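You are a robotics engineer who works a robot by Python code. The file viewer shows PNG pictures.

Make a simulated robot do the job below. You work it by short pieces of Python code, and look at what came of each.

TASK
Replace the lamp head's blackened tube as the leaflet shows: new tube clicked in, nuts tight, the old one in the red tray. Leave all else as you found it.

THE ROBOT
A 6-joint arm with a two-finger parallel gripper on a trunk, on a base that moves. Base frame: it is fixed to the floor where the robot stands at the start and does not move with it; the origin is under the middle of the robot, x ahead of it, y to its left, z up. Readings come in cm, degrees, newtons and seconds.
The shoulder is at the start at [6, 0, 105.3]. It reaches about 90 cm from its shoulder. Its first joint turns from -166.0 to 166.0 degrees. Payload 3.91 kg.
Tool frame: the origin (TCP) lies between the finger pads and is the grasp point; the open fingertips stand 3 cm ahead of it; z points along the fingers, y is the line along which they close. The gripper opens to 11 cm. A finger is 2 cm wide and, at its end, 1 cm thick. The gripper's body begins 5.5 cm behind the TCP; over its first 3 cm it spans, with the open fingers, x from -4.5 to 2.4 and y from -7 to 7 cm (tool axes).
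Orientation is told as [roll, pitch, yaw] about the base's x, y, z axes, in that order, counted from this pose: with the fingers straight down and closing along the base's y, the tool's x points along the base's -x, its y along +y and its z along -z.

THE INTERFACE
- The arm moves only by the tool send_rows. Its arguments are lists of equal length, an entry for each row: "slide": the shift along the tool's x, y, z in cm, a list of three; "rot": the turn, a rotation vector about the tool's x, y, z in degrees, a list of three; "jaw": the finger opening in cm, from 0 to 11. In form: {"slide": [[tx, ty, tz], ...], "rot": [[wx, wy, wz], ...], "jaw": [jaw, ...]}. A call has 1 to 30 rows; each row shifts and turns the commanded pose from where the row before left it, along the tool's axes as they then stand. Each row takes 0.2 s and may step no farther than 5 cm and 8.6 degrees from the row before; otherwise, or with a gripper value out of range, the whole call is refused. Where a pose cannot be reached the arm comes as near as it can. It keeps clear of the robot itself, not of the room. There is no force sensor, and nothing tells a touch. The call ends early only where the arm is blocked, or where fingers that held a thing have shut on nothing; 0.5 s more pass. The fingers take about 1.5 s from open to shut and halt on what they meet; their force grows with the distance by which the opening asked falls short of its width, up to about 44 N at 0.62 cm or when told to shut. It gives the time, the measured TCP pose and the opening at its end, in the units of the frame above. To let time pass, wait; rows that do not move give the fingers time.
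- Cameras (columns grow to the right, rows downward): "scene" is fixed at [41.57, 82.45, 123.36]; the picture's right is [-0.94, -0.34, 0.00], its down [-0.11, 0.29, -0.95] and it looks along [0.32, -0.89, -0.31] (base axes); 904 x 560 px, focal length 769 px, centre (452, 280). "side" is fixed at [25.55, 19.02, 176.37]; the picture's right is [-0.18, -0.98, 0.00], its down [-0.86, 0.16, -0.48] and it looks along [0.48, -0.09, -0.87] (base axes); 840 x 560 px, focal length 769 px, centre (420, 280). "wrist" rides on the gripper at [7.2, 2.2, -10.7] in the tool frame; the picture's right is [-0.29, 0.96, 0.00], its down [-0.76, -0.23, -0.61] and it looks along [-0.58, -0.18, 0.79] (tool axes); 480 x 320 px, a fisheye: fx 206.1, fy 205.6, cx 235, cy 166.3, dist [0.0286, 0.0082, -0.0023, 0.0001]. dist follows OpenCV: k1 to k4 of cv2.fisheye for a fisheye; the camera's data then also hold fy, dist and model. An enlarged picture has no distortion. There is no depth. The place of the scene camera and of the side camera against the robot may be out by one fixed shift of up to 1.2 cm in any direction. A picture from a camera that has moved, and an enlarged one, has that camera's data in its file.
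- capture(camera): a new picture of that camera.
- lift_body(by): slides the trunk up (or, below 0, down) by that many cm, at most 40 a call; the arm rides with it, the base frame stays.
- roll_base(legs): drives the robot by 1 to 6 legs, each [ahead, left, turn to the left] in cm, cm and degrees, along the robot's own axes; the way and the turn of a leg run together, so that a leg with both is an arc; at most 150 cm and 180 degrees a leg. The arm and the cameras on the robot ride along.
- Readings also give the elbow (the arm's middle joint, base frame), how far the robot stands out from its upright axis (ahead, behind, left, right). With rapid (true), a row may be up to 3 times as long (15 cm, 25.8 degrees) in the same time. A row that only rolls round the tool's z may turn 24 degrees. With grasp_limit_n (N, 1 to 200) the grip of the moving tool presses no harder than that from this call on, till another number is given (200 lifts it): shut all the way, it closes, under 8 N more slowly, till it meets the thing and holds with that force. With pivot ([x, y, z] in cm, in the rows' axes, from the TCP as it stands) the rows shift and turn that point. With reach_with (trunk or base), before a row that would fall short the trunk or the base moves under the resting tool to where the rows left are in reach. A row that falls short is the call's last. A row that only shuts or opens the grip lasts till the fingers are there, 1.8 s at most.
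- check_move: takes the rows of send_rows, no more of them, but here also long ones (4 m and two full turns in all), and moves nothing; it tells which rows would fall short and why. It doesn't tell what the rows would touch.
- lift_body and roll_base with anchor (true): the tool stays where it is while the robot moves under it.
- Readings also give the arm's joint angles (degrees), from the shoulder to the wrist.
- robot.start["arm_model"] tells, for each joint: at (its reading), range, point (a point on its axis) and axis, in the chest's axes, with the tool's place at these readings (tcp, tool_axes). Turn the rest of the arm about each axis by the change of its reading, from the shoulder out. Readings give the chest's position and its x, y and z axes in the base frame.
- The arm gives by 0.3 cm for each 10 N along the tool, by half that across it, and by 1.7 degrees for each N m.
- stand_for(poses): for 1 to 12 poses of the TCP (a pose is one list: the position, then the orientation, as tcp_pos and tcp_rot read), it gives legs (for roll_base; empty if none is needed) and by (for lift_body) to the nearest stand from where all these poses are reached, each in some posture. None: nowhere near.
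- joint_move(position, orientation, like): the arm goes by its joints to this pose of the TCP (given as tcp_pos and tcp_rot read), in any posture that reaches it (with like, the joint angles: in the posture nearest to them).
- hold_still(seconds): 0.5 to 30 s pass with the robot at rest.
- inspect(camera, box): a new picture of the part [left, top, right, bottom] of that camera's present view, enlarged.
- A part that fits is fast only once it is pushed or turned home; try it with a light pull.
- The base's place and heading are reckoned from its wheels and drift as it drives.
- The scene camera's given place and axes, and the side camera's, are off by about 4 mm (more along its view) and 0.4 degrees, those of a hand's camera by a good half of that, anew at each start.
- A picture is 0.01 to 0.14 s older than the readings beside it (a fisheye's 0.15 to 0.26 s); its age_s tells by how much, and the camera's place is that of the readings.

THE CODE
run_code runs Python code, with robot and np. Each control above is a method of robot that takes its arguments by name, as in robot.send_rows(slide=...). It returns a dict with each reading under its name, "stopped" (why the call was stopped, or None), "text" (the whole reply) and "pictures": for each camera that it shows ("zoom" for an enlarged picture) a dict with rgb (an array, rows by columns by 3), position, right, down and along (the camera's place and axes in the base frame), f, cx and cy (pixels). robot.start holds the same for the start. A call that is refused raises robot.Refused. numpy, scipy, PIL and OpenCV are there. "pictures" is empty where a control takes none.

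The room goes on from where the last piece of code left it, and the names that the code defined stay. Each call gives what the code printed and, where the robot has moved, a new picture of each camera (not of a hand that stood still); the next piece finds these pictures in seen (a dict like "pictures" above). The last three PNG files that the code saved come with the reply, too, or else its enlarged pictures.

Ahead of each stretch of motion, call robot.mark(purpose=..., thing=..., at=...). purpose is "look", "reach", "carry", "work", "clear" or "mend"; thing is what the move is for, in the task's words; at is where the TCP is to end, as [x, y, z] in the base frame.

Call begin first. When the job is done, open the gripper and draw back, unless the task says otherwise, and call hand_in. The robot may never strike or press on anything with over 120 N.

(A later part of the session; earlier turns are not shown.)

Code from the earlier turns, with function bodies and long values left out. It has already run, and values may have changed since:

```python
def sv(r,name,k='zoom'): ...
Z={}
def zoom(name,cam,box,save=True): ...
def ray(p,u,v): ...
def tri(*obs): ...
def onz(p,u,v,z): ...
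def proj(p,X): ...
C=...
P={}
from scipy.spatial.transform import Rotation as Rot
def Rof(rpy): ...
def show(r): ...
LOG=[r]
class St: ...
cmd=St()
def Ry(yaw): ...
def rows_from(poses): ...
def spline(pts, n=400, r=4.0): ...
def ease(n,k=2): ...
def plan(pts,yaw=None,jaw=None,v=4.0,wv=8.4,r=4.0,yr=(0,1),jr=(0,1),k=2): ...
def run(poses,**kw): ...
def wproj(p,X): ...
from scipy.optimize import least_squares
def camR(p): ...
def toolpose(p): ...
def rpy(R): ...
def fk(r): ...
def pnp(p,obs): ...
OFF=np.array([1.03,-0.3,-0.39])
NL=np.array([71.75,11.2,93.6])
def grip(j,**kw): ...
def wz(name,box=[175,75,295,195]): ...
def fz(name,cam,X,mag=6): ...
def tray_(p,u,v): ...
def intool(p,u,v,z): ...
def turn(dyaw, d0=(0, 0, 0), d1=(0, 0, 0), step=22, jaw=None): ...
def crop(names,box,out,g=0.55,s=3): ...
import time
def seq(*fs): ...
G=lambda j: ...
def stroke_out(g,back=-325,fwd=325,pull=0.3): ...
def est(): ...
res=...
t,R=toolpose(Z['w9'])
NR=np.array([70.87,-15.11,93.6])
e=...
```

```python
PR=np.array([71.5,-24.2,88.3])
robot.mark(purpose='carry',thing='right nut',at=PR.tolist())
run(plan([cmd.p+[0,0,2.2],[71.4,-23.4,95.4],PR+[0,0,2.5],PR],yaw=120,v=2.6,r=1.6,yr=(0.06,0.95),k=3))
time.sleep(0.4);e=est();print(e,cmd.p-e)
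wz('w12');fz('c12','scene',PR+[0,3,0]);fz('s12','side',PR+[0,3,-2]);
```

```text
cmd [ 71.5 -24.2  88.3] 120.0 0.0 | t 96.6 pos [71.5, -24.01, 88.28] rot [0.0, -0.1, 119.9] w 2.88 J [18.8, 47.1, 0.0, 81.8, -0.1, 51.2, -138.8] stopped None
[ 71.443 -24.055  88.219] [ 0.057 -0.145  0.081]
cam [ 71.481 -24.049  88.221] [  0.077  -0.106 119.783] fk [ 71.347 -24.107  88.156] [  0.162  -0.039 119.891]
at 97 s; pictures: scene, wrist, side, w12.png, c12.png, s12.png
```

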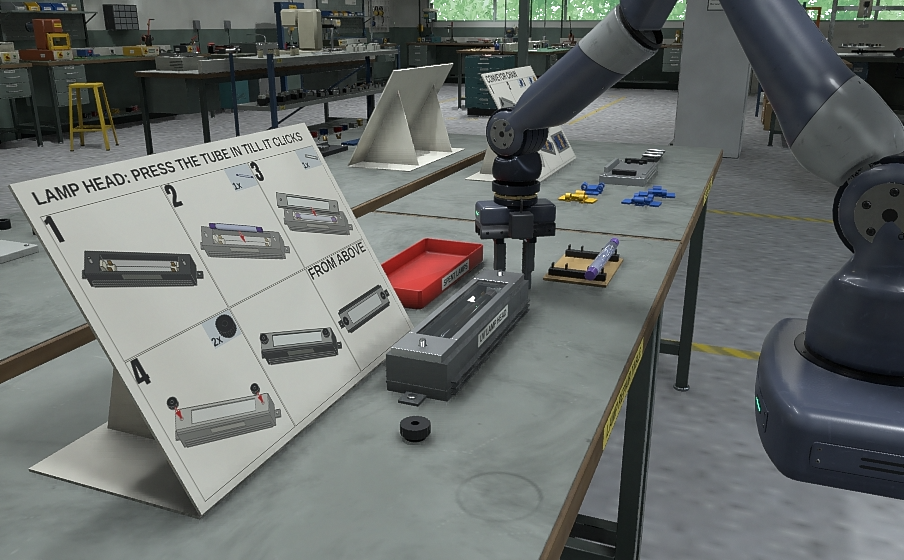

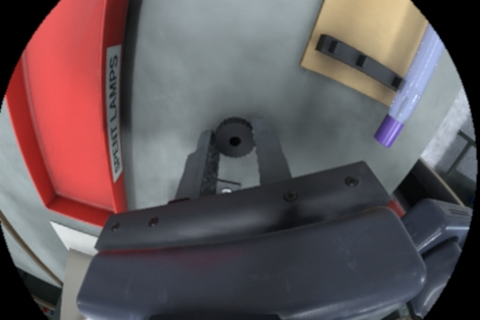

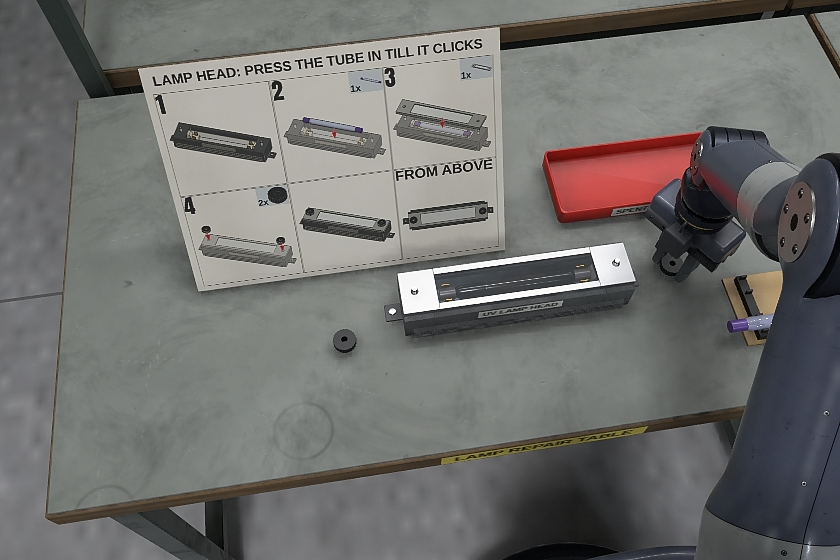

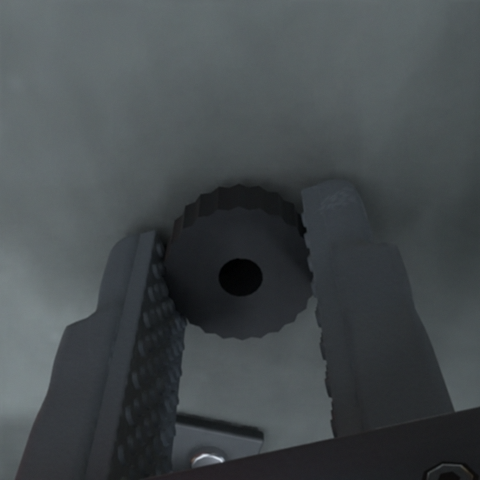

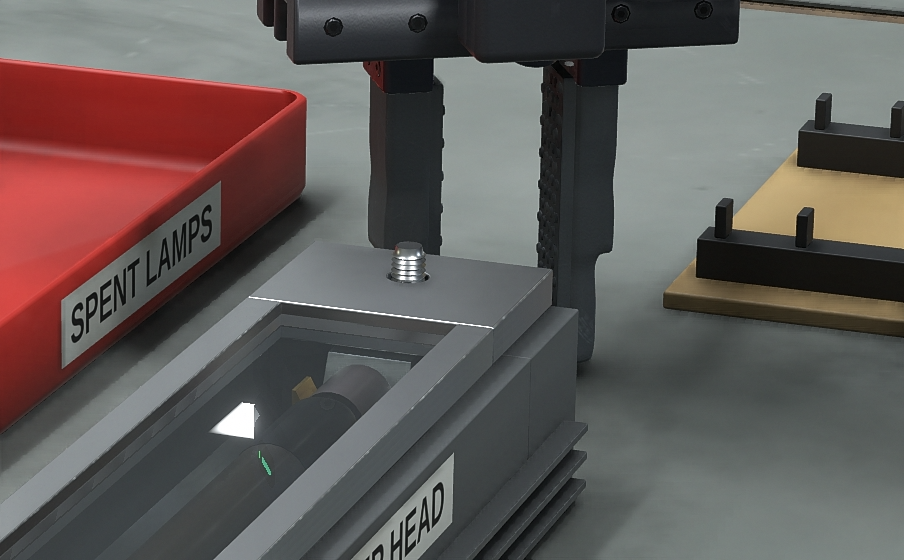

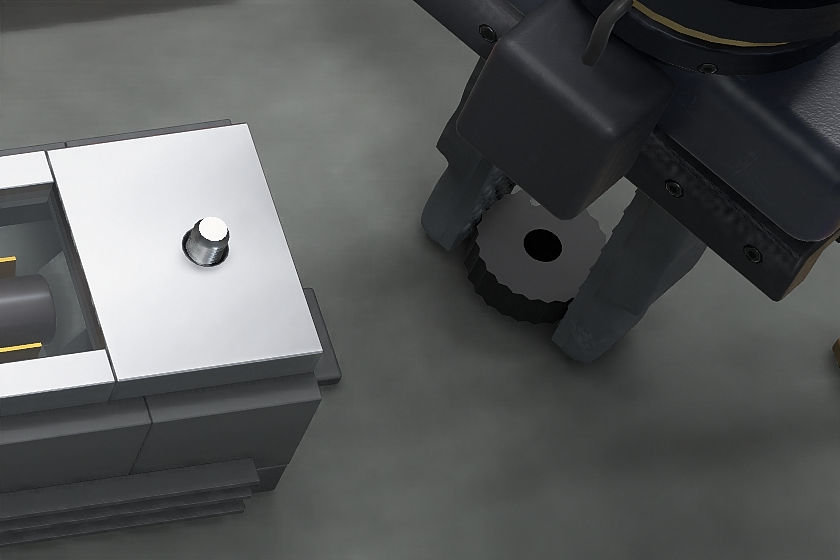

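```python
robot.mark(purpose='clear',thing='right nut',at=(PR+[0,0,6]).tolist())
grip(4.4)
LC=np.array([71.31,-1.92,0]);LY=88.05
CV=LC+[0,0,92.52]
robot.mark(purpose='reach',thing='cover',at=CV.tolist())
run(plan([PR+[0,0,8.8],CV+[0,0,4.3],CV],yaw=LY,jaw=7.6,v=3.5,r=3.5,yr=(0.1,0.85),jr=(0.15,0.7),k=3))
time.sleep(0.4);e=est();print(e,cmd.p-e)
wz('w13',[145,30,325,210]);fz('c13','scene',CV+[0,0,-2]);fz('s13','side',CV+[0,0,-2],4);
```

```text
cmd [ 71.5 -24.2  88.3] 120.0 4.4 | t 97.1 pos [71.58, -24.09, 88.31] rot [0.0, -0.1, 119.9] w 4.34 J [18.8, 47.1, 0.0, 81.8, 0.0, 51.1, -138.9] stopped None
cmd [71.31 -1.92 92.52] 88.0 7.6 | t 100.3 pos [71.32, -1.71, 92.55] rot [0.0, 0.1, 87.8] w 7.64 J [-8.1, 39.8, 0.0, 86.1, -0.1, 54.2, -79.8] stopped None
[71.234 -1.706 92.45 ] [ 0.076 -0.214  0.07 ]
cam [71.248 -1.646 92.436] [-0.054 -0.025 87.779] fk [71.136 -1.764 92.363] [ 0.123  0.133 87.793]
at 100 s; pictures: scene, wrist, side, w13.png, c13.png, s13.png
```

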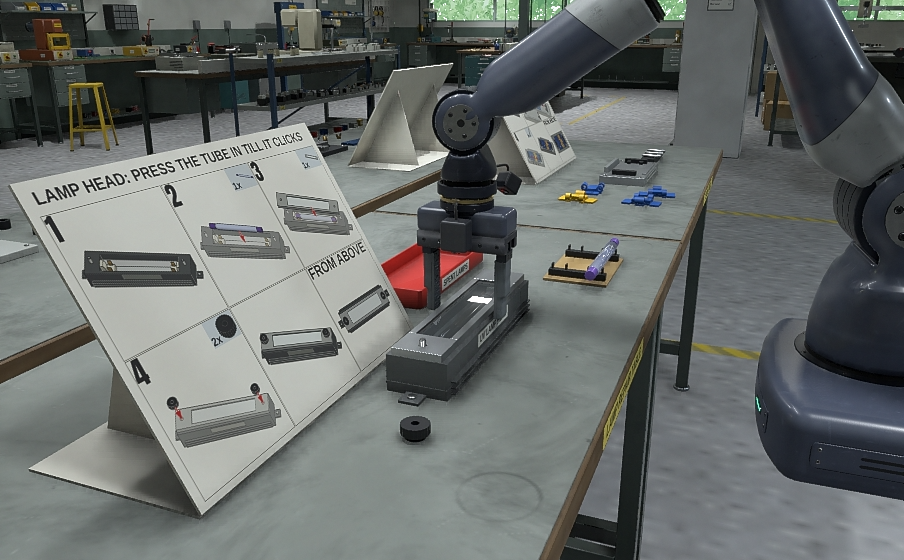

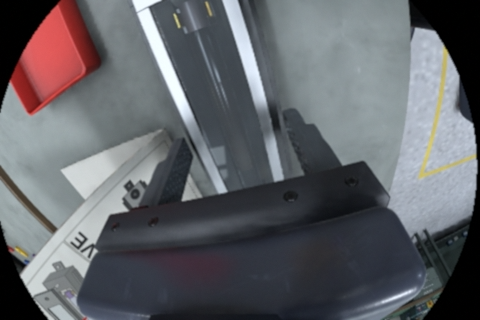

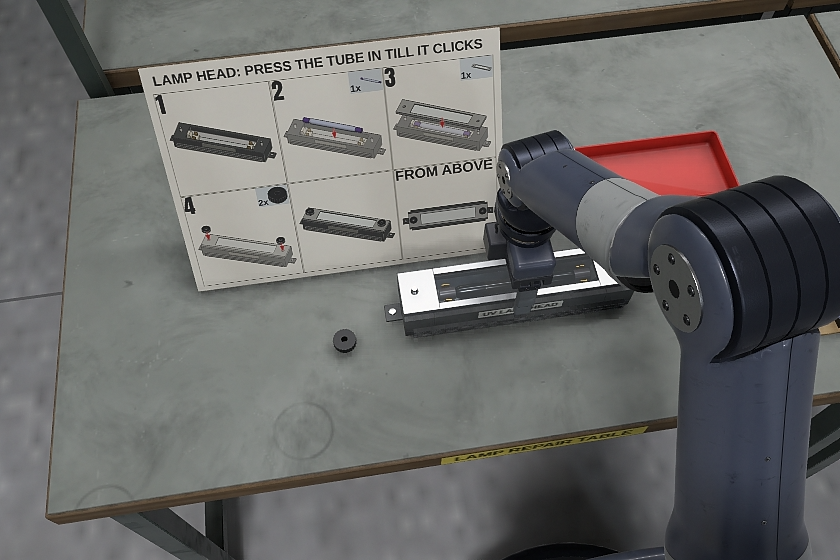

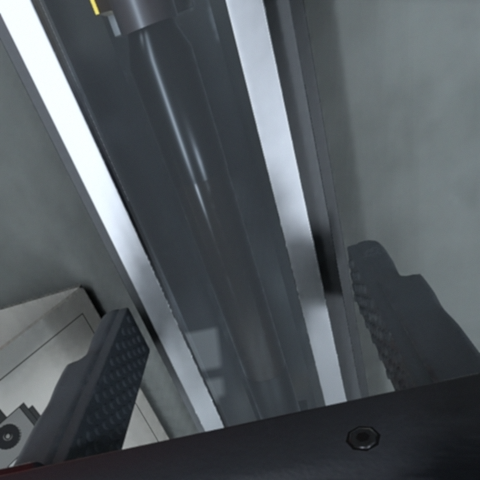

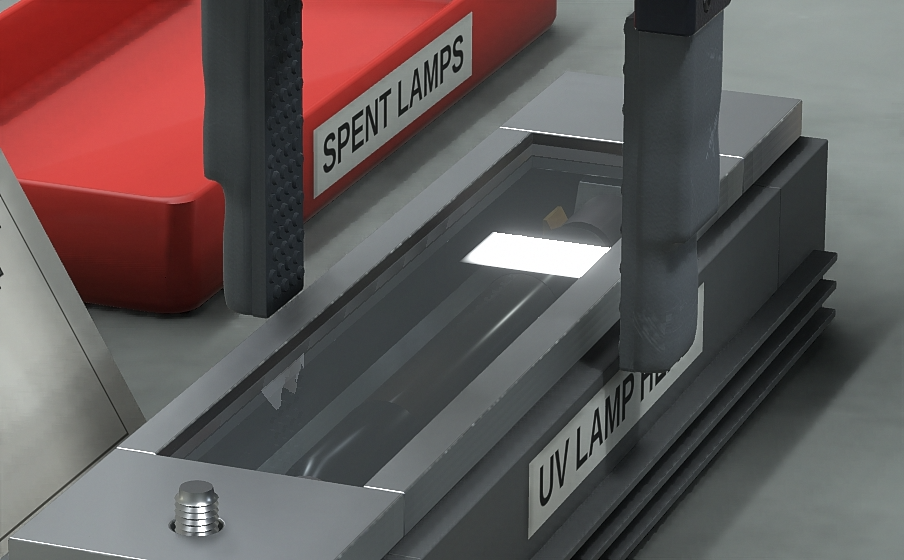

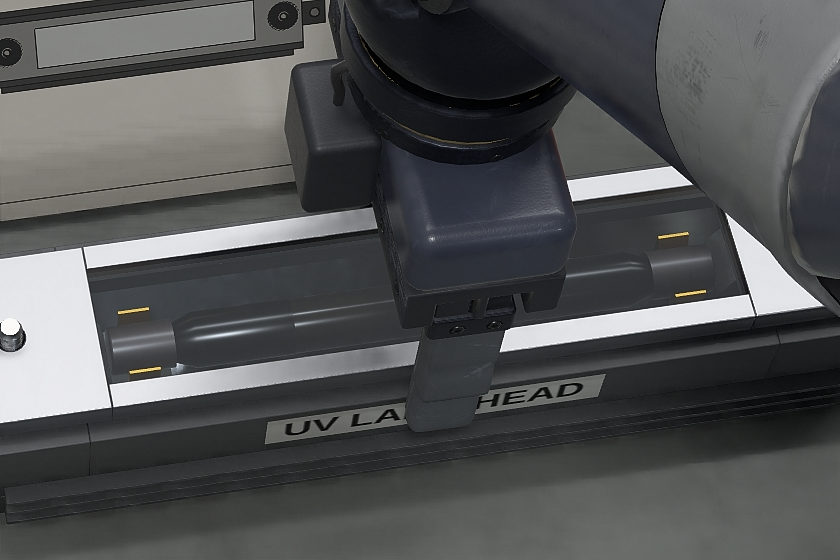

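```python
LA=np.radians(88.09);eu=np.array([np.cos(LA),np.sin(LA),0]);ev=np.array([np.sin(LA),-np.cos(LA),0]);LO=np.array([71.31,-1.905,0])
def L(u,v,z): return LO+u*eu+v*ev+np.array([0,0,z])
def Linv(X): d=np.array(X)-LO; return np.array([d@eu,d@ev,d[2]])
def corr(p,x):
    R=Rot.from_rotvec(np.radians(x[3:6])).as_matrix();q=dict(p);q['position']=np.array(p['position'])+x[:3]
    for k in('right','down','along'): q[k]=R@np.array(p[k])
    return q
def model(m):
    a,b,c,w,wb,zc,zb,zt=m
    return dict(nutL=L(a,0,91.64),nutR=L(-a,0,91.64),covLn=L(b,-w,zc),covLf=L(b,w,zc),covRn=L(-b,-w,zc),covRf=L(-b,w,zc),seamLn=L(c,-w,zc),seamRn=L(-c,-w,zc),seamRf=L(-c,w,zc),bodyLn=L(b,-wb,zb),bodyRn=L(-b,-wb,zb),botLn=L(b,-wb,zt))
def f(x):
    M=model(x[12:20]);r=[];zs=[]
    for k,(a,b) in C.items():
        pa=corr(Z[a[0]],x[:6]);pb=corr(Z[b[0]],x[6:12])
        if k in M: r+=list(proj(pa,M[k])-a[1:])+list(proj(pb,M[k])-b[1:])
        else:
            X,_=tri((pa,*a[1:]),(pb,*b[1:]));r+=list((proj(pa,X)-a[1:])/2)+list((proj(pb,X)-b[1:])/2)
            if k.startswith('peg'): zs.append(X[2])
    r+=list((np.array(zs)-np.mean(zs))/0.04)
    r+=list((x[:3]-x[6:9])/0.6)+list(x[:3]/1.2)+list(x[3:6]/0.4)+list(x[9:12]/0.4)+[(x[12]-13.2)/0.06]
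    return np.array(r)
s=least_squares(f,np.r_[OFF,0,0,0,OFF,0,0,0,13.15,14.9,10.35,2.9,3.5,90.13,89.24,84.88]);XC=s.x;print(XC,np.abs(s.fun).max(),s.fun.std())
def cz(n): return corr(Z[n],XC[:6] if Z[n]['rgb'].shape[1]==840 else XC[6:12])
t,R=toolpose(Z['w13'])
for sy in (1,-1):
  for sx in (1,-1):
    for th in (0.1,1.0):
      X=e+R@np.array([sx*1.0,sy*(3.82+th),3.0]);print(sy,sx,th,proj(cz('s13'),X),proj(cz('c13'),X))
print([intool(Z['w13'],u,v,e[2]-XC[17]) for u,v in [(0,14),(205,431),(262,0),(347,401)]])
```

```text
[ 0.708 -0.268 -0.053  0.287 -0.08  -0.417  0.945 -0.152 -0.222  0.156
 -0.004  0.042 13.192 14.957 10.393  2.919  3.57  90.125 89.235 84.878] 1.3447160049315698 0.4819881454844213
1 1 0.1 [465.835 397.922] [651.454 334.418]
1 1 1.0 [472.004 423.104] [693.032 340.342]
1 -1 0.1 [403.846 406.427] [619.336 367.149]
1 -1 1.0 [409.746 431.682] [661.594 373.301]
-1 1 0.1 [414.326 187.641] [300.943 284.474]
-1 1 1.0 [408.657 164.497] [261.999 278.925]
-1 -1 0.1 [354.573 195.547] [263.316 315.321]
-1 -1 1.0 [349.151 172.339] [223.785 309.566]
[array([ 9.141, -2.952,  2.324]), array([-4.839, -2.931,  2.324]), array([7.646, 2.856, 2.324]), array([-4.891,  2.913,  2.324])]
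at 100 s; pictures: none, as the robot has not moved
```

```python
grip(0.0,grasp_limit_n=32)
time.sleep(0.4);e=est();print(e,cmd.p-e);eCov=e.copy()
wz('w14',[135,0,335,200]);fz('c14','scene',CV+[0,1.5,-2],5);fz('s14','side',CV+[0,2,-2],3.5);
```

```text
cmd [71.31 -1.92 92.52] 88.0 0.0 | t 101.5 pos [71.23, -1.82, 92.49] rot [0.2, 0.3, 87.8] w 5.88 J [-8.2, 39.9, 0.0, 85.8, -0.2, 54.4, -79.7] stopped None
[71.316 -1.721 92.441] [-0.006 -0.199  0.079]
cam [71.452 -1.645 92.428] [ 0.199  0.115 87.685] fk [71.267 -1.699 92.405] [ 0.109  0.213 87.845]
at 102 s; pictures: scene, wrist, side, w14.png, c14.png, s14.png
```

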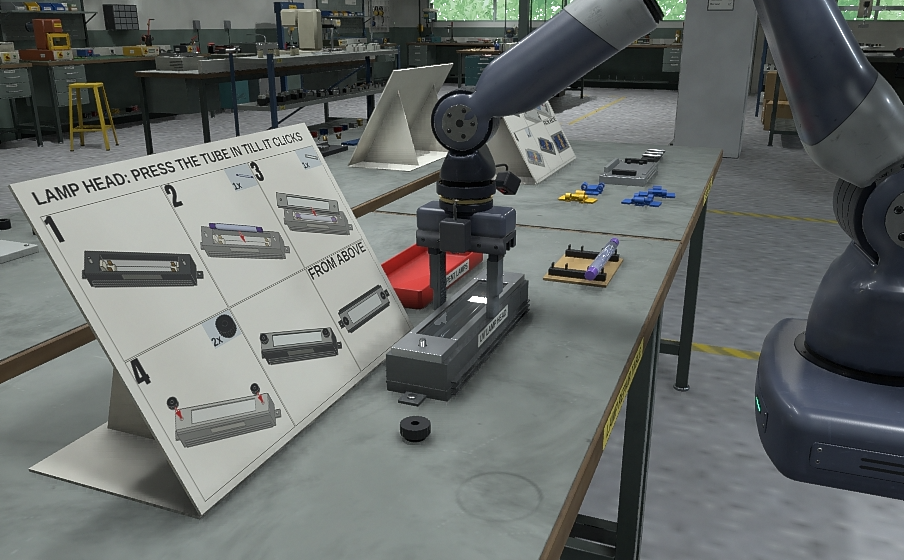

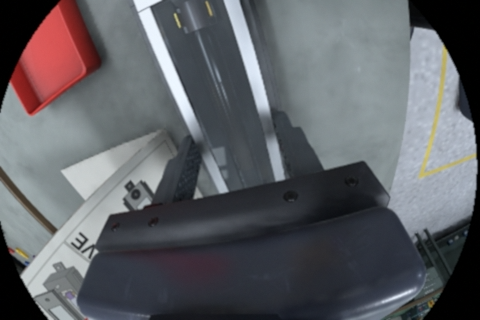

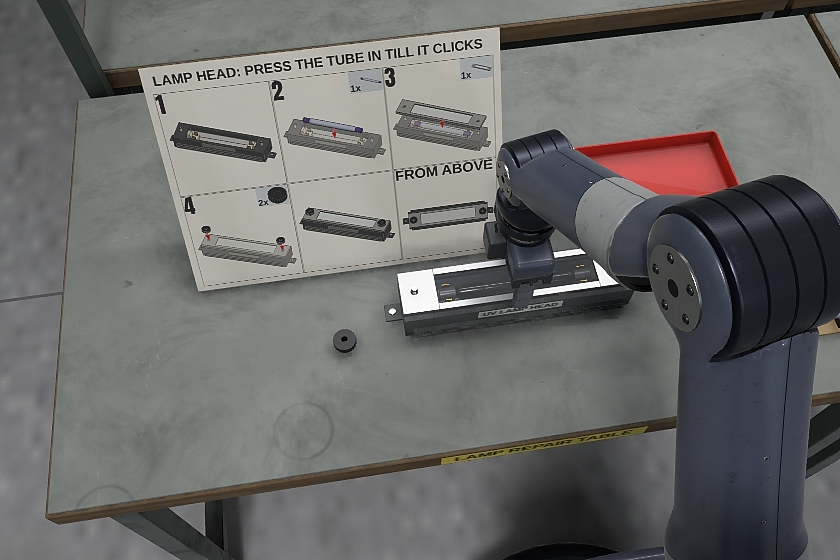

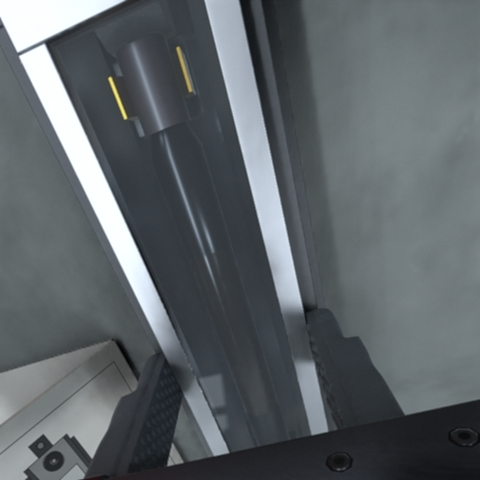

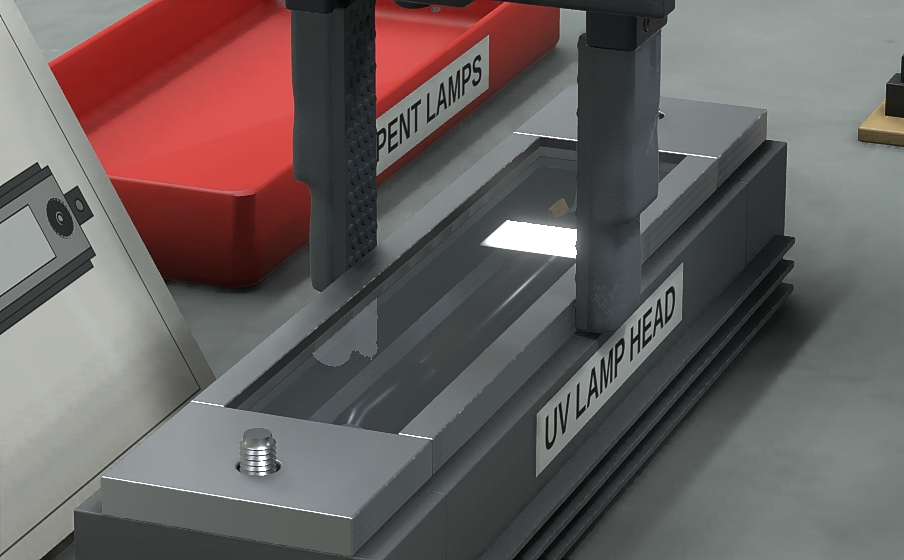

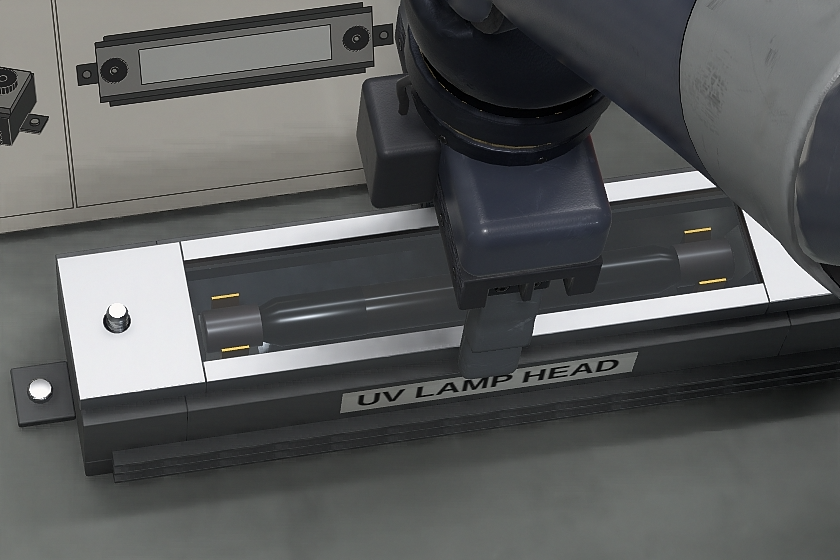

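```python
PC=np.array([59.8,-1.5,88.15])
robot.mark(purpose='carry',thing='cover',at=PC.tolist())
run(plan([CV+[0,0,2.6]],v=0.7))
time.sleep(0.2);e=est();print(e,cmd.p-e)
wz('w15',[135,0,335,200]);fz('c15','scene',CV+[0,1.5,-2],5);fz('s15','side',CV+[0,2,-2],3.5);
```

```text
cmd [71.31 -1.92 95.12] 88.0 0.0 | t 103.3 pos [71.33, -1.67, 95.15] rot [0.2, 0.3, 87.8] w 5.88 J [-8.1, 37.3, 0.0, 84.7, -0.2, 58.2, -79.8] stopped None
[71.344 -1.744 95.09 ] [-0.034 -0.176  0.03 ]
cam [71.464 -1.776 95.102] [ 0.159  0.183 87.72 ] fk [71.238 -1.786 95.018] [ 0.212  0.238 87.835]
at 103 s; pictures: scene, wrist, side, w15.png, c15.png, s15.png
```

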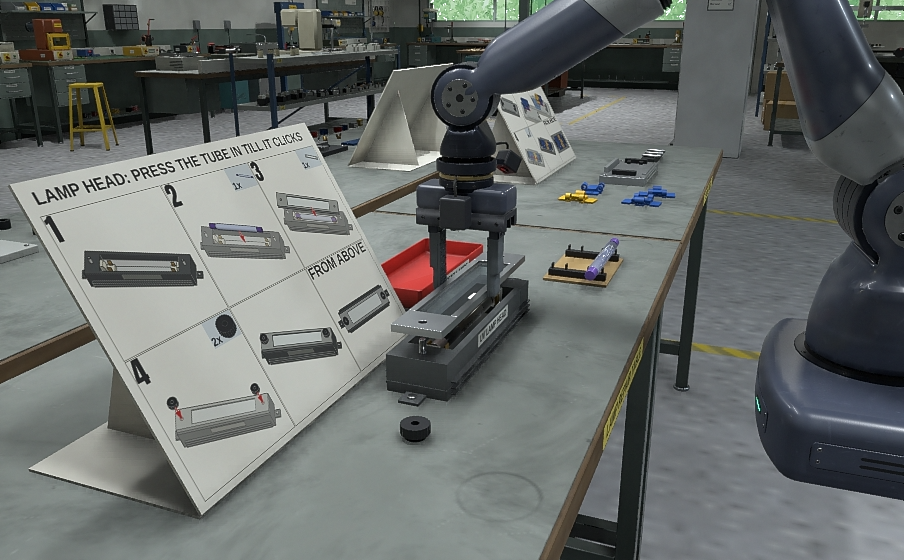

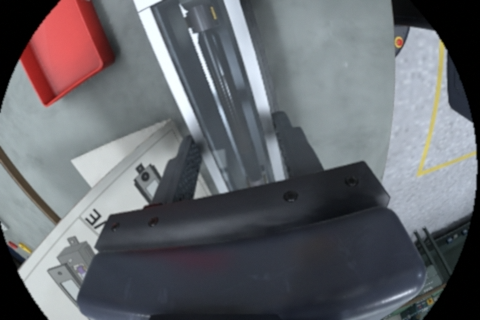

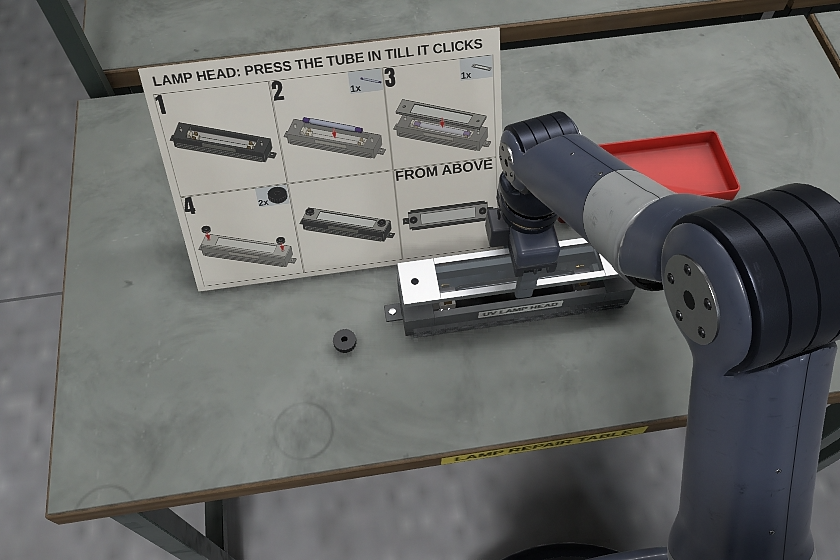

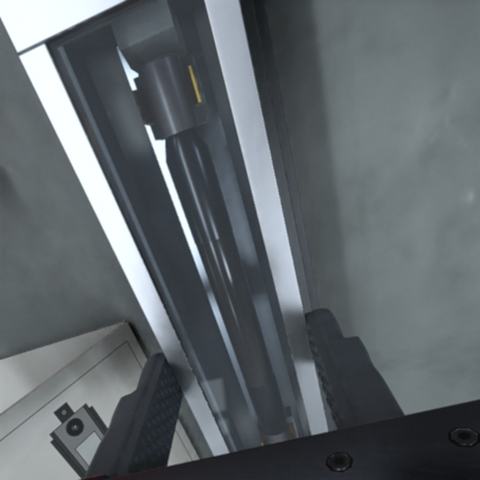

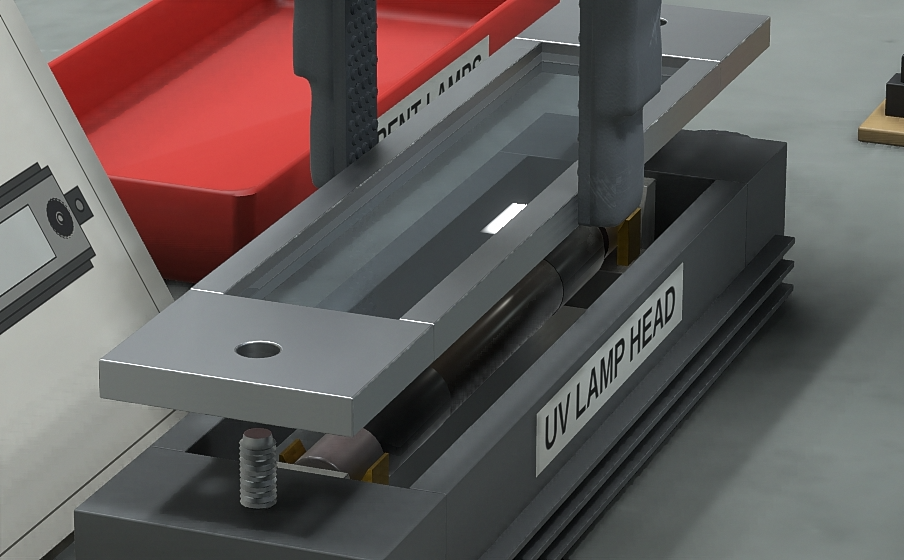

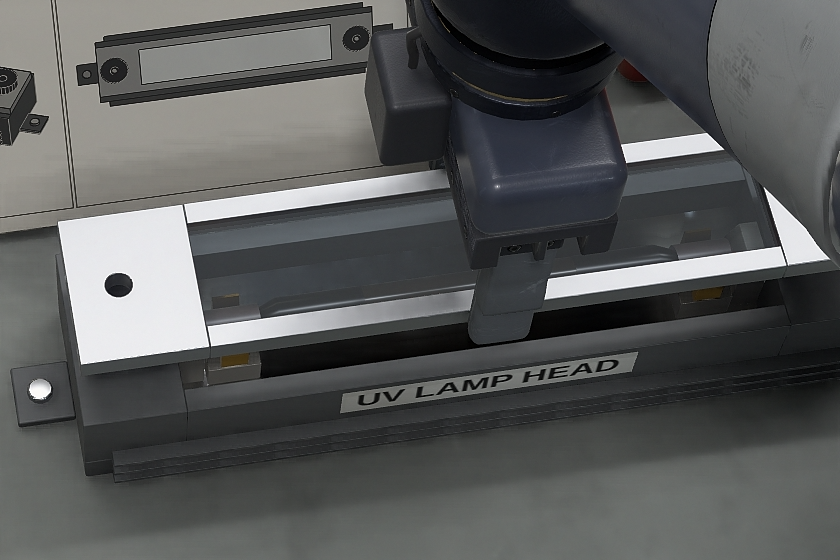

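```python
run(plan([[69,-1.85,95.7],PC+[0,0,7.2],PC],v=2.4,r=2.5,k=3))
time.sleep(0.4);e=est();print(e,cmd.p-e);ePC=e.copy()
wz('w16',[135,0,335,200]);fz('c16','scene',PC+[0,1.5,-2],4);fz('s16','side',CV+[0,2,-4],3.5);fz('c16b','scene',CV+[0,1.5,-2],5);
```

```text
cmd [59.8  -1.5  88.15] 88.0 0.0 | t 105.8 pos [59.75, -1.36, 88.21] rot [0.2, 0.3, 87.8] w 5.88 J [-11.3, 33.2, 0.0, 109.8, -0.3, 37.2, -76.4] stopped None
[59.764 -1.369 88.088] [ 0.036 -0.131  0.062]
cam [59.87  -1.334 87.984] [ 0.2    0.061 87.689] fk [59.672 -1.412 88.071] [ 0.185  0.265 87.768]
at 106 s; pictures: scene, wrist, side, c16.png, s16.png, c16b.png
```

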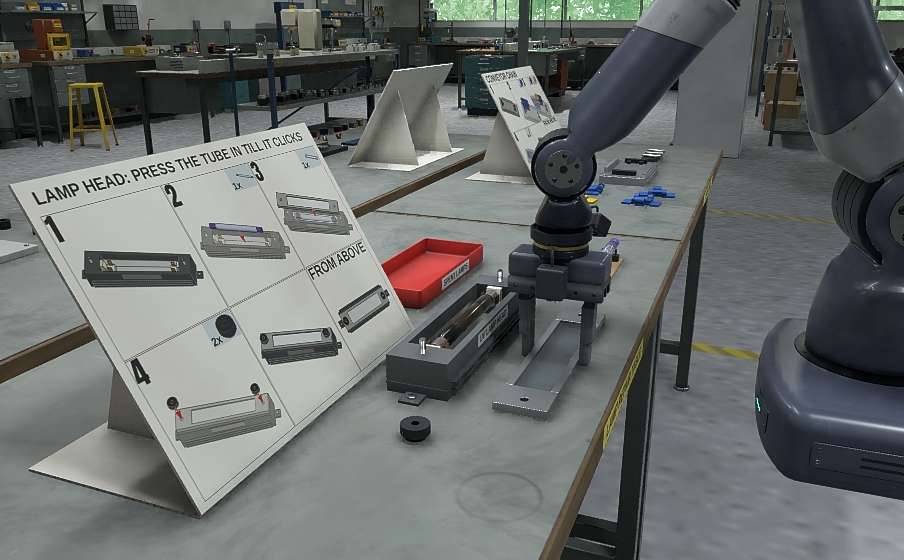

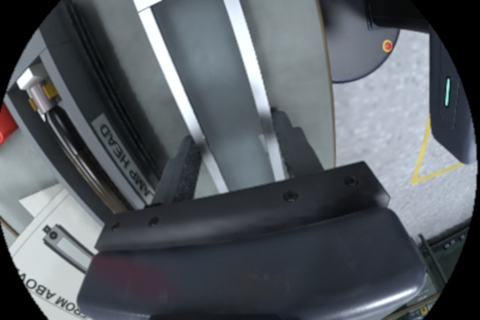

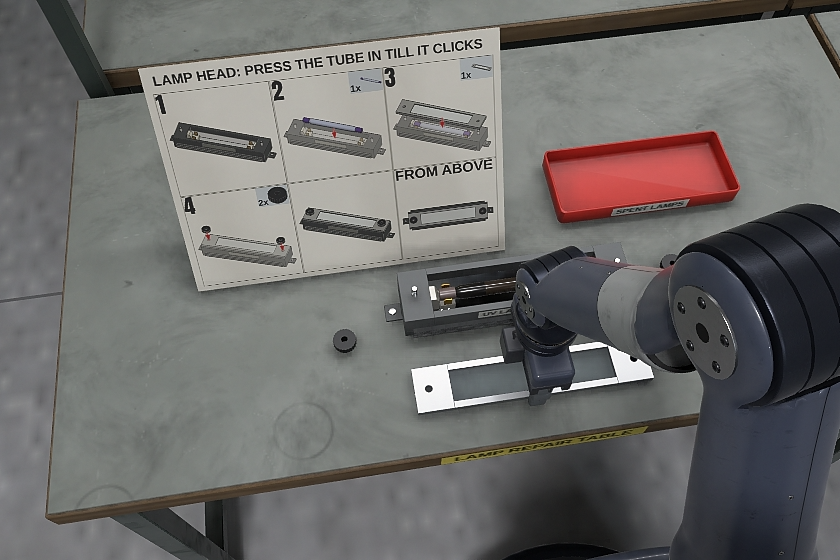

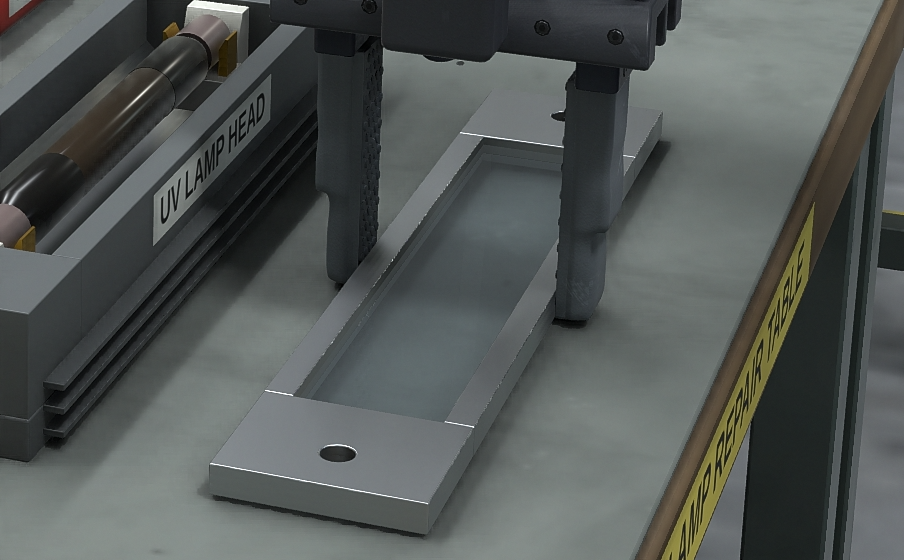

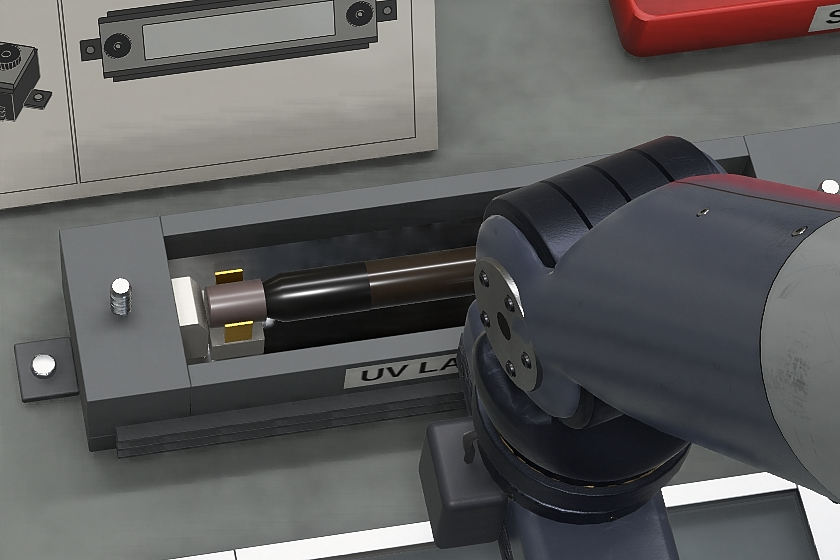

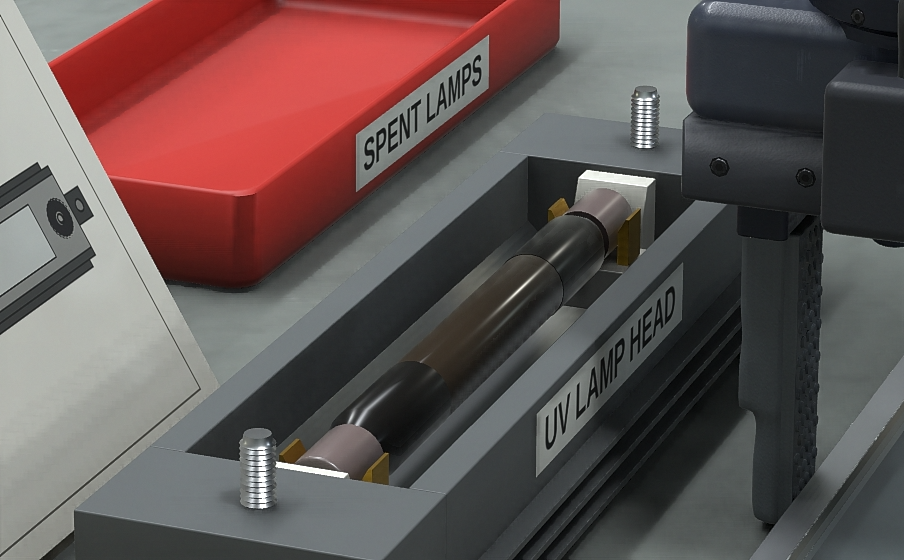

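```python
zb=XC[18]
print('cav',Linv(onz(cz('s16'),164,236,zb)),Linv(onz(cz('s16'),188,366,zb)),Linv(onz(cz('c16b'),528,156,zb)),Linv(onz(cz('c16b'),186,452,zb)),Linv(onz(cz('c16b'),407,487,zb)))
for n,a,b in [('studL',('s16',120.5,286),('c16b',257,433)),('studR',('s16',829.5,187),('c16b',646,88.5)),
 ('clipLfar_in',('s16',242.5,270),('c16b',298,440)),('clipLnear_in',('s16',252.5,322.5),('c16b',387,454)),
 ('clipRfar_out',('sR',264,243.5),('c16b',563,198)),('clipRfar_in',('sR',219.5,249.5),('c16b',549,210)),('clipRnear_out',('sR',290,330),('c16b',638,209)),('clipRnear_in',('sR',245,336),('c16b',626,221))]:
    X,er=tri((cz(a[0]),*a[1:]),(cz(b[0]),*b[1:]));print(n,Linv(X),er)
fz('sOldL','side',L(8,0,88));fz('cOld','scene',L(1,0,88.5));
print('cover',tri((cz('c16'),338,453),(corr(robot.start['pictures']['side'],XC[:6]),429,389)))
zoom('w16b','wrist',[0,50,90,140]);
```

```text
cav [11.163  2.728 89.235] [11.159 -2.736 89.235] [-11.115   2.697  89.235] [11.205  2.675 89.235] [11.179 -2.658 89.235]
studL [13.191  0.02  90.882] [0.006, 0.006]
studR [-13.154  -0.001  90.906] [0.01, 0.01]
clipLfar_in [ 8.466  1.135 88.696] [0.006, 0.006]
clipLnear_in [ 8.483 -1.084 88.702] [0.001, 0.001]
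clipRfar_out [-9.484  1.094 88.752] [0.01, 0.01]
clipRfar_in [-8.493  1.128 88.723] [0.002, 0.002]
clipRnear_out [-9.501 -1.055 88.704] [0.007, 0.007]
clipRnear_in [-8.504 -1.049 88.694] [0.001, 0.001]
cover (array([60.162, 11.654, 85.82 ]), [0.016, 0.016])
at 106 s; pictures: sOldL.png, cOld.png, w16b.png
```

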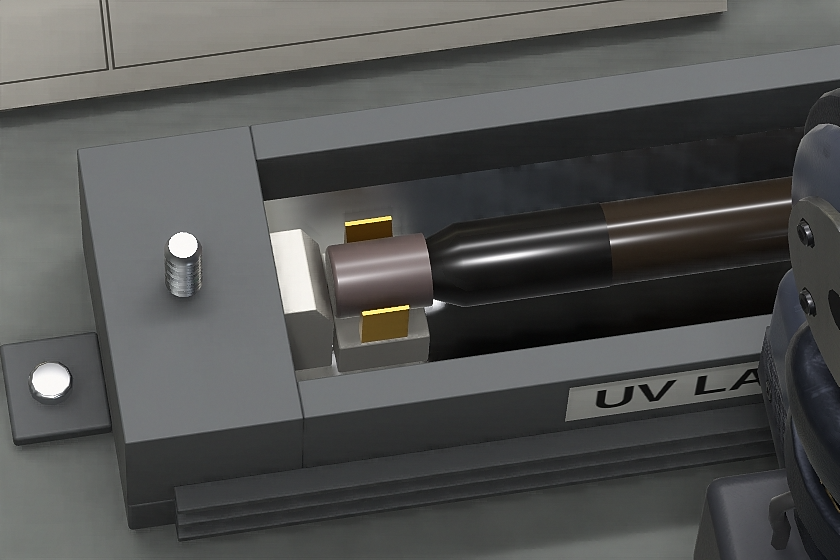

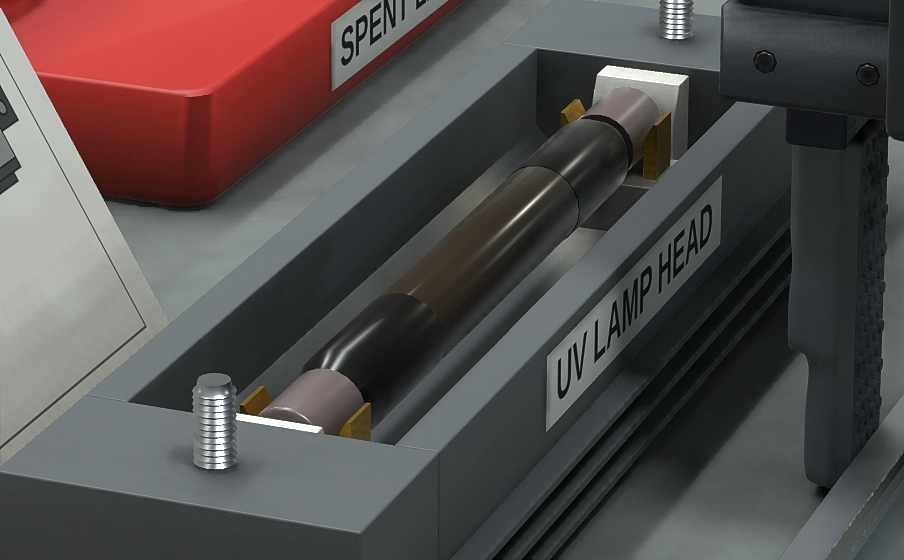

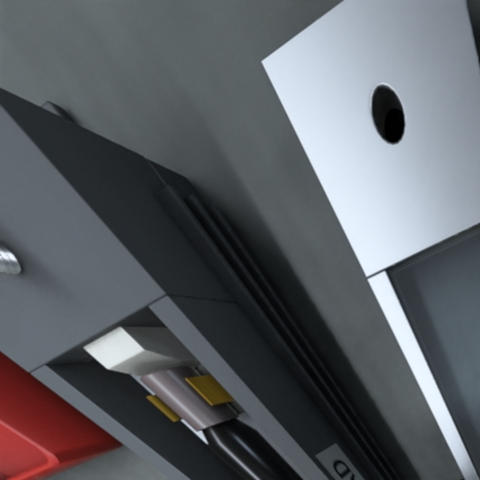

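```python
def onv(p,u,v,vv=0.02):
    o,d=ray(p,u,v);return Linv(o+d*((vv-(o-LO)@ev)/(d@ev)))
print(onv(cz('sOldL'),607.5,245.5),onv(cz('sOldL'),428,270),onv(cz('sOldL'),333,281),onv(cz('sR'),294,296))
robot.mark(purpose='clear',thing='cover',at=(PC+[0,0,5]).tolist())
grip(7.3)
OT=np.array([71.35,-2.03,90.5])
robot.mark(purpose='reach',thing='old tube',at=OT.tolist())
run(plan([PC+[0,0,6.8],OT+[0,0,4.6],OT+[0,0,2.3]],jaw=2.6,yaw=88.15,v=2.8,r=2.5,jr=(0.15,0.85),k=3))
time.sleep(0.5);e=est();print(e,cmd.p-e,Linv(e))
wz('w17',[135,0,335,200]);fz('c17','scene',L(1,0,88.5));fz('s17','side',CV+[0,0,-4],4);
```

```text
[ 3.898  0.02  88.165] [ 7.853  0.02  88.196] [ 9.937  0.02  88.304] [-9.98   0.02  88.175]
cmd [59.8  -1.5  88.15] 88.0 7.3 | t 107.0 pos [59.79, -1.37, 88.18] rot [0.2, 0.3, 87.8] w 7.26 J [-11.3, 33.3, 0.0, 109.7, -0.3, 37.2, -76.4] stopped None
cmd [71.35 -2.03 92.8 ] 88.2 2.6000000000000005 | t 109.6 pos [71.45, -1.98, 92.8] rot [0.4, 0.0, 88.2] w 2.56 J [-7.7, 39.8, 0.0, 85.5, 0.2, 55.1, -80.8] stopped None
[71.382 -1.955 92.718] [-0.032 -0.075  0.082] [-0.048  0.074 92.718]
cam [71.404 -1.899 92.718] [ 0.422 -0.192 88.067] fk [71.292 -1.987 92.636] [ 0.455 -0.062 88.213]
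at 110 s; pictures: scene, wrist, side, w17.png, c17.png, s17.png
```

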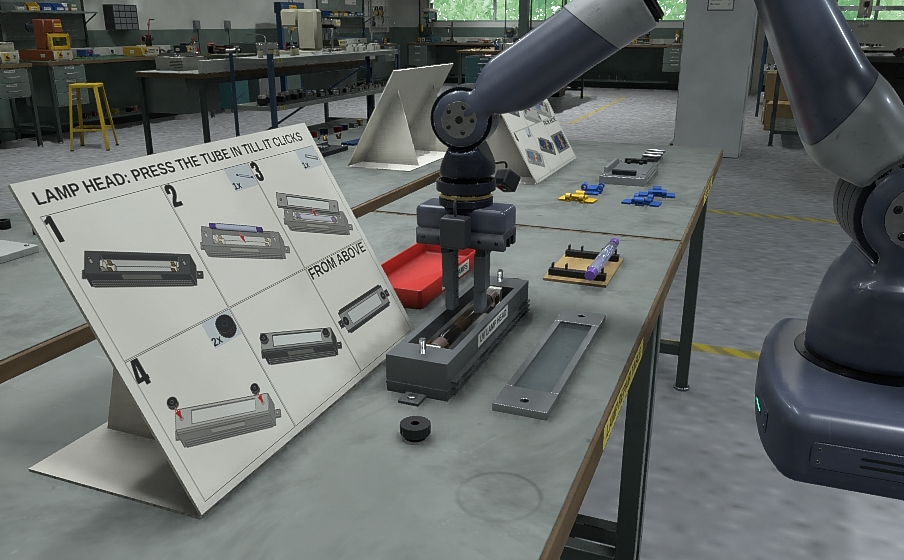

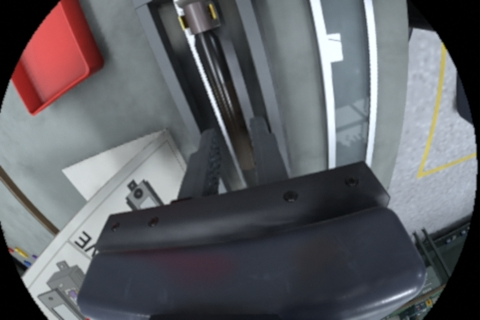

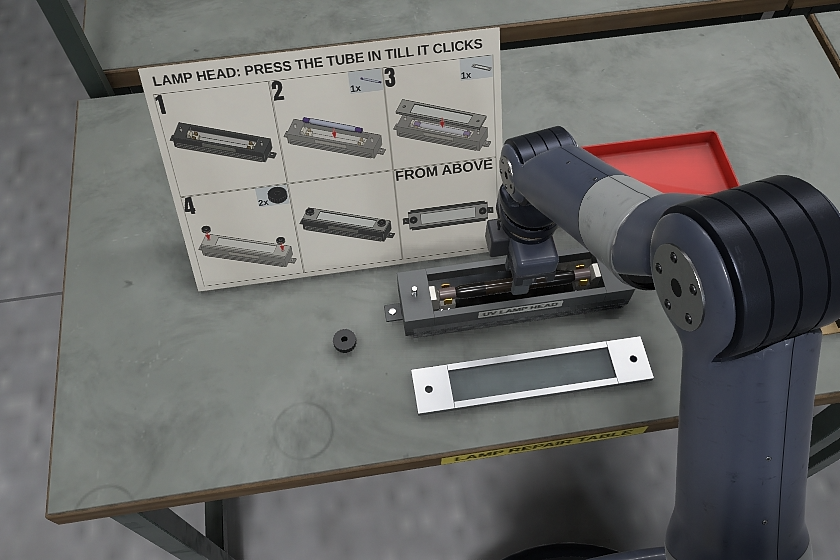

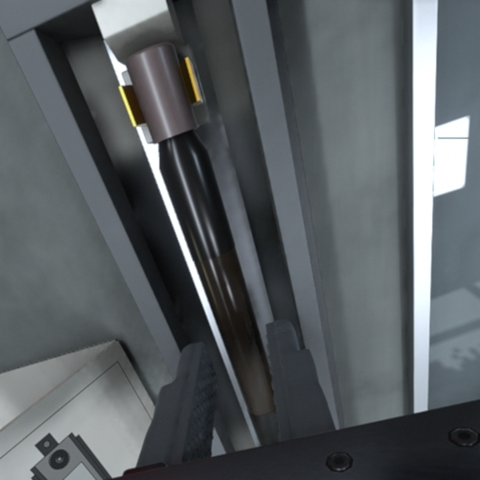

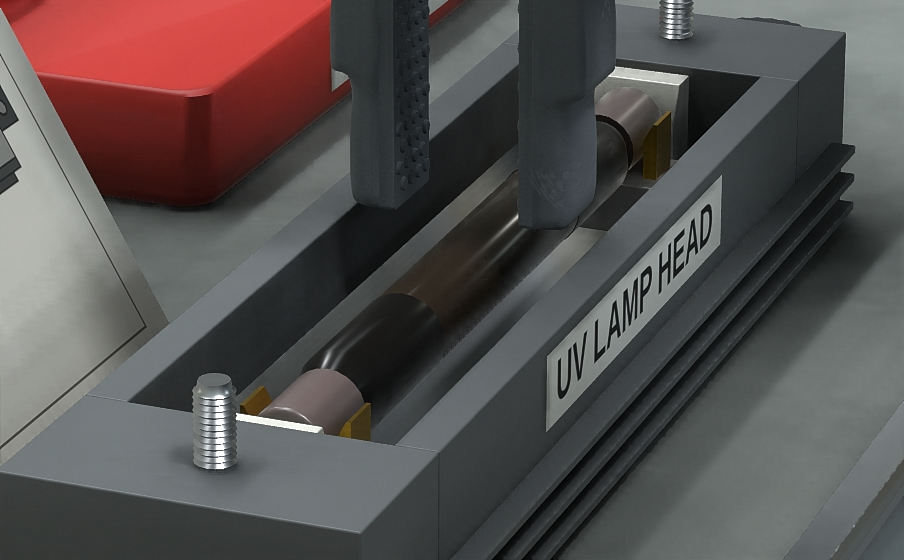

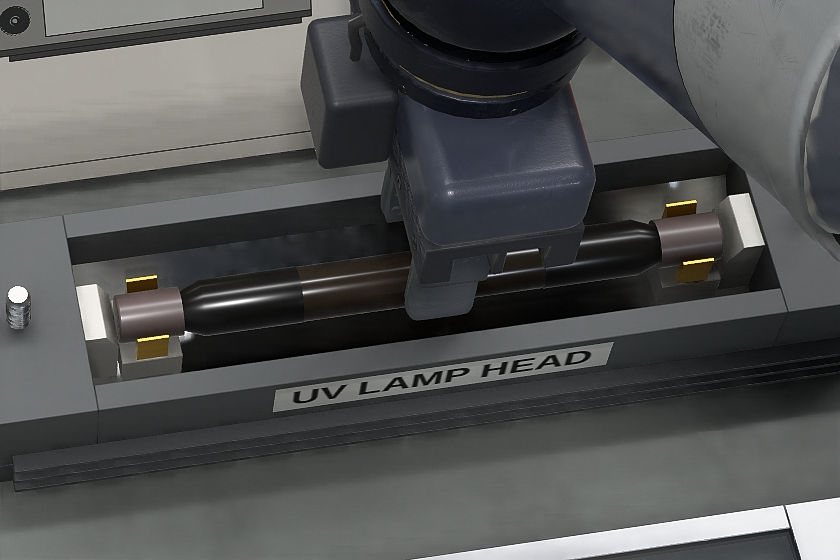

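```python
print([intool(Z['w17'],u,v,e[2]-88.7) for u,v in [(120.5,86.5),(135,126),(187,58),(198,101)]])
OT=np.array([71.32,-2.03,90.56])
run(plan([OT],v=0.9))
print(est())
grip(0.0,grasp_limit_n=25)
time.sleep(0.4);e=est();print(e,cmd.p-e,Linv(e));eOT=e.copy()
wz('w18',[135,0,335,200]);fz('c18','scene',L(1,0,88.5));fz('s18','side',CV+[0,0,-4],4);
```

```text
[array([ 9.415, -0.962,  4.018]), array([ 8.423, -0.973,  4.018]), array([9.412, 1.231, 4.018]), array([8.41 , 1.197, 4.018])]
cmd [71.32 -2.03 90.56] 88.2 2.6000000000000005 | t 110.7 pos [71.27, -1.93, 90.62] rot [0.3, -0.1, 88.2] w 2.56 J [-7.7, 42.1, 0.0, 86.3, 0.2, 51.9, -80.8] stopped None
[71.317 -1.949 90.517]
cmd [71.32 -2.03 90.56] 88.2 0.0 | t 111.6 pos [71.23, -1.96, 90.67] rot [0.0, -0.1, 88.2] w 1.64 J [-7.7, 41.9, 0.0, 86.6, 0.2, 51.5, -80.8] stopped None
[71.316 -1.93  90.615] [ 0.004 -0.1   -0.055] [-0.025  0.007 90.615]
cam [71.473 -1.835 90.729] [ 0.043 -0.246 88.008] fk [71.245 -1.994 90.447] [ 0.059 -0.125 88.204]
at 112 s; pictures: scene, wrist, side, w18.png, c18.png, s18.png
```

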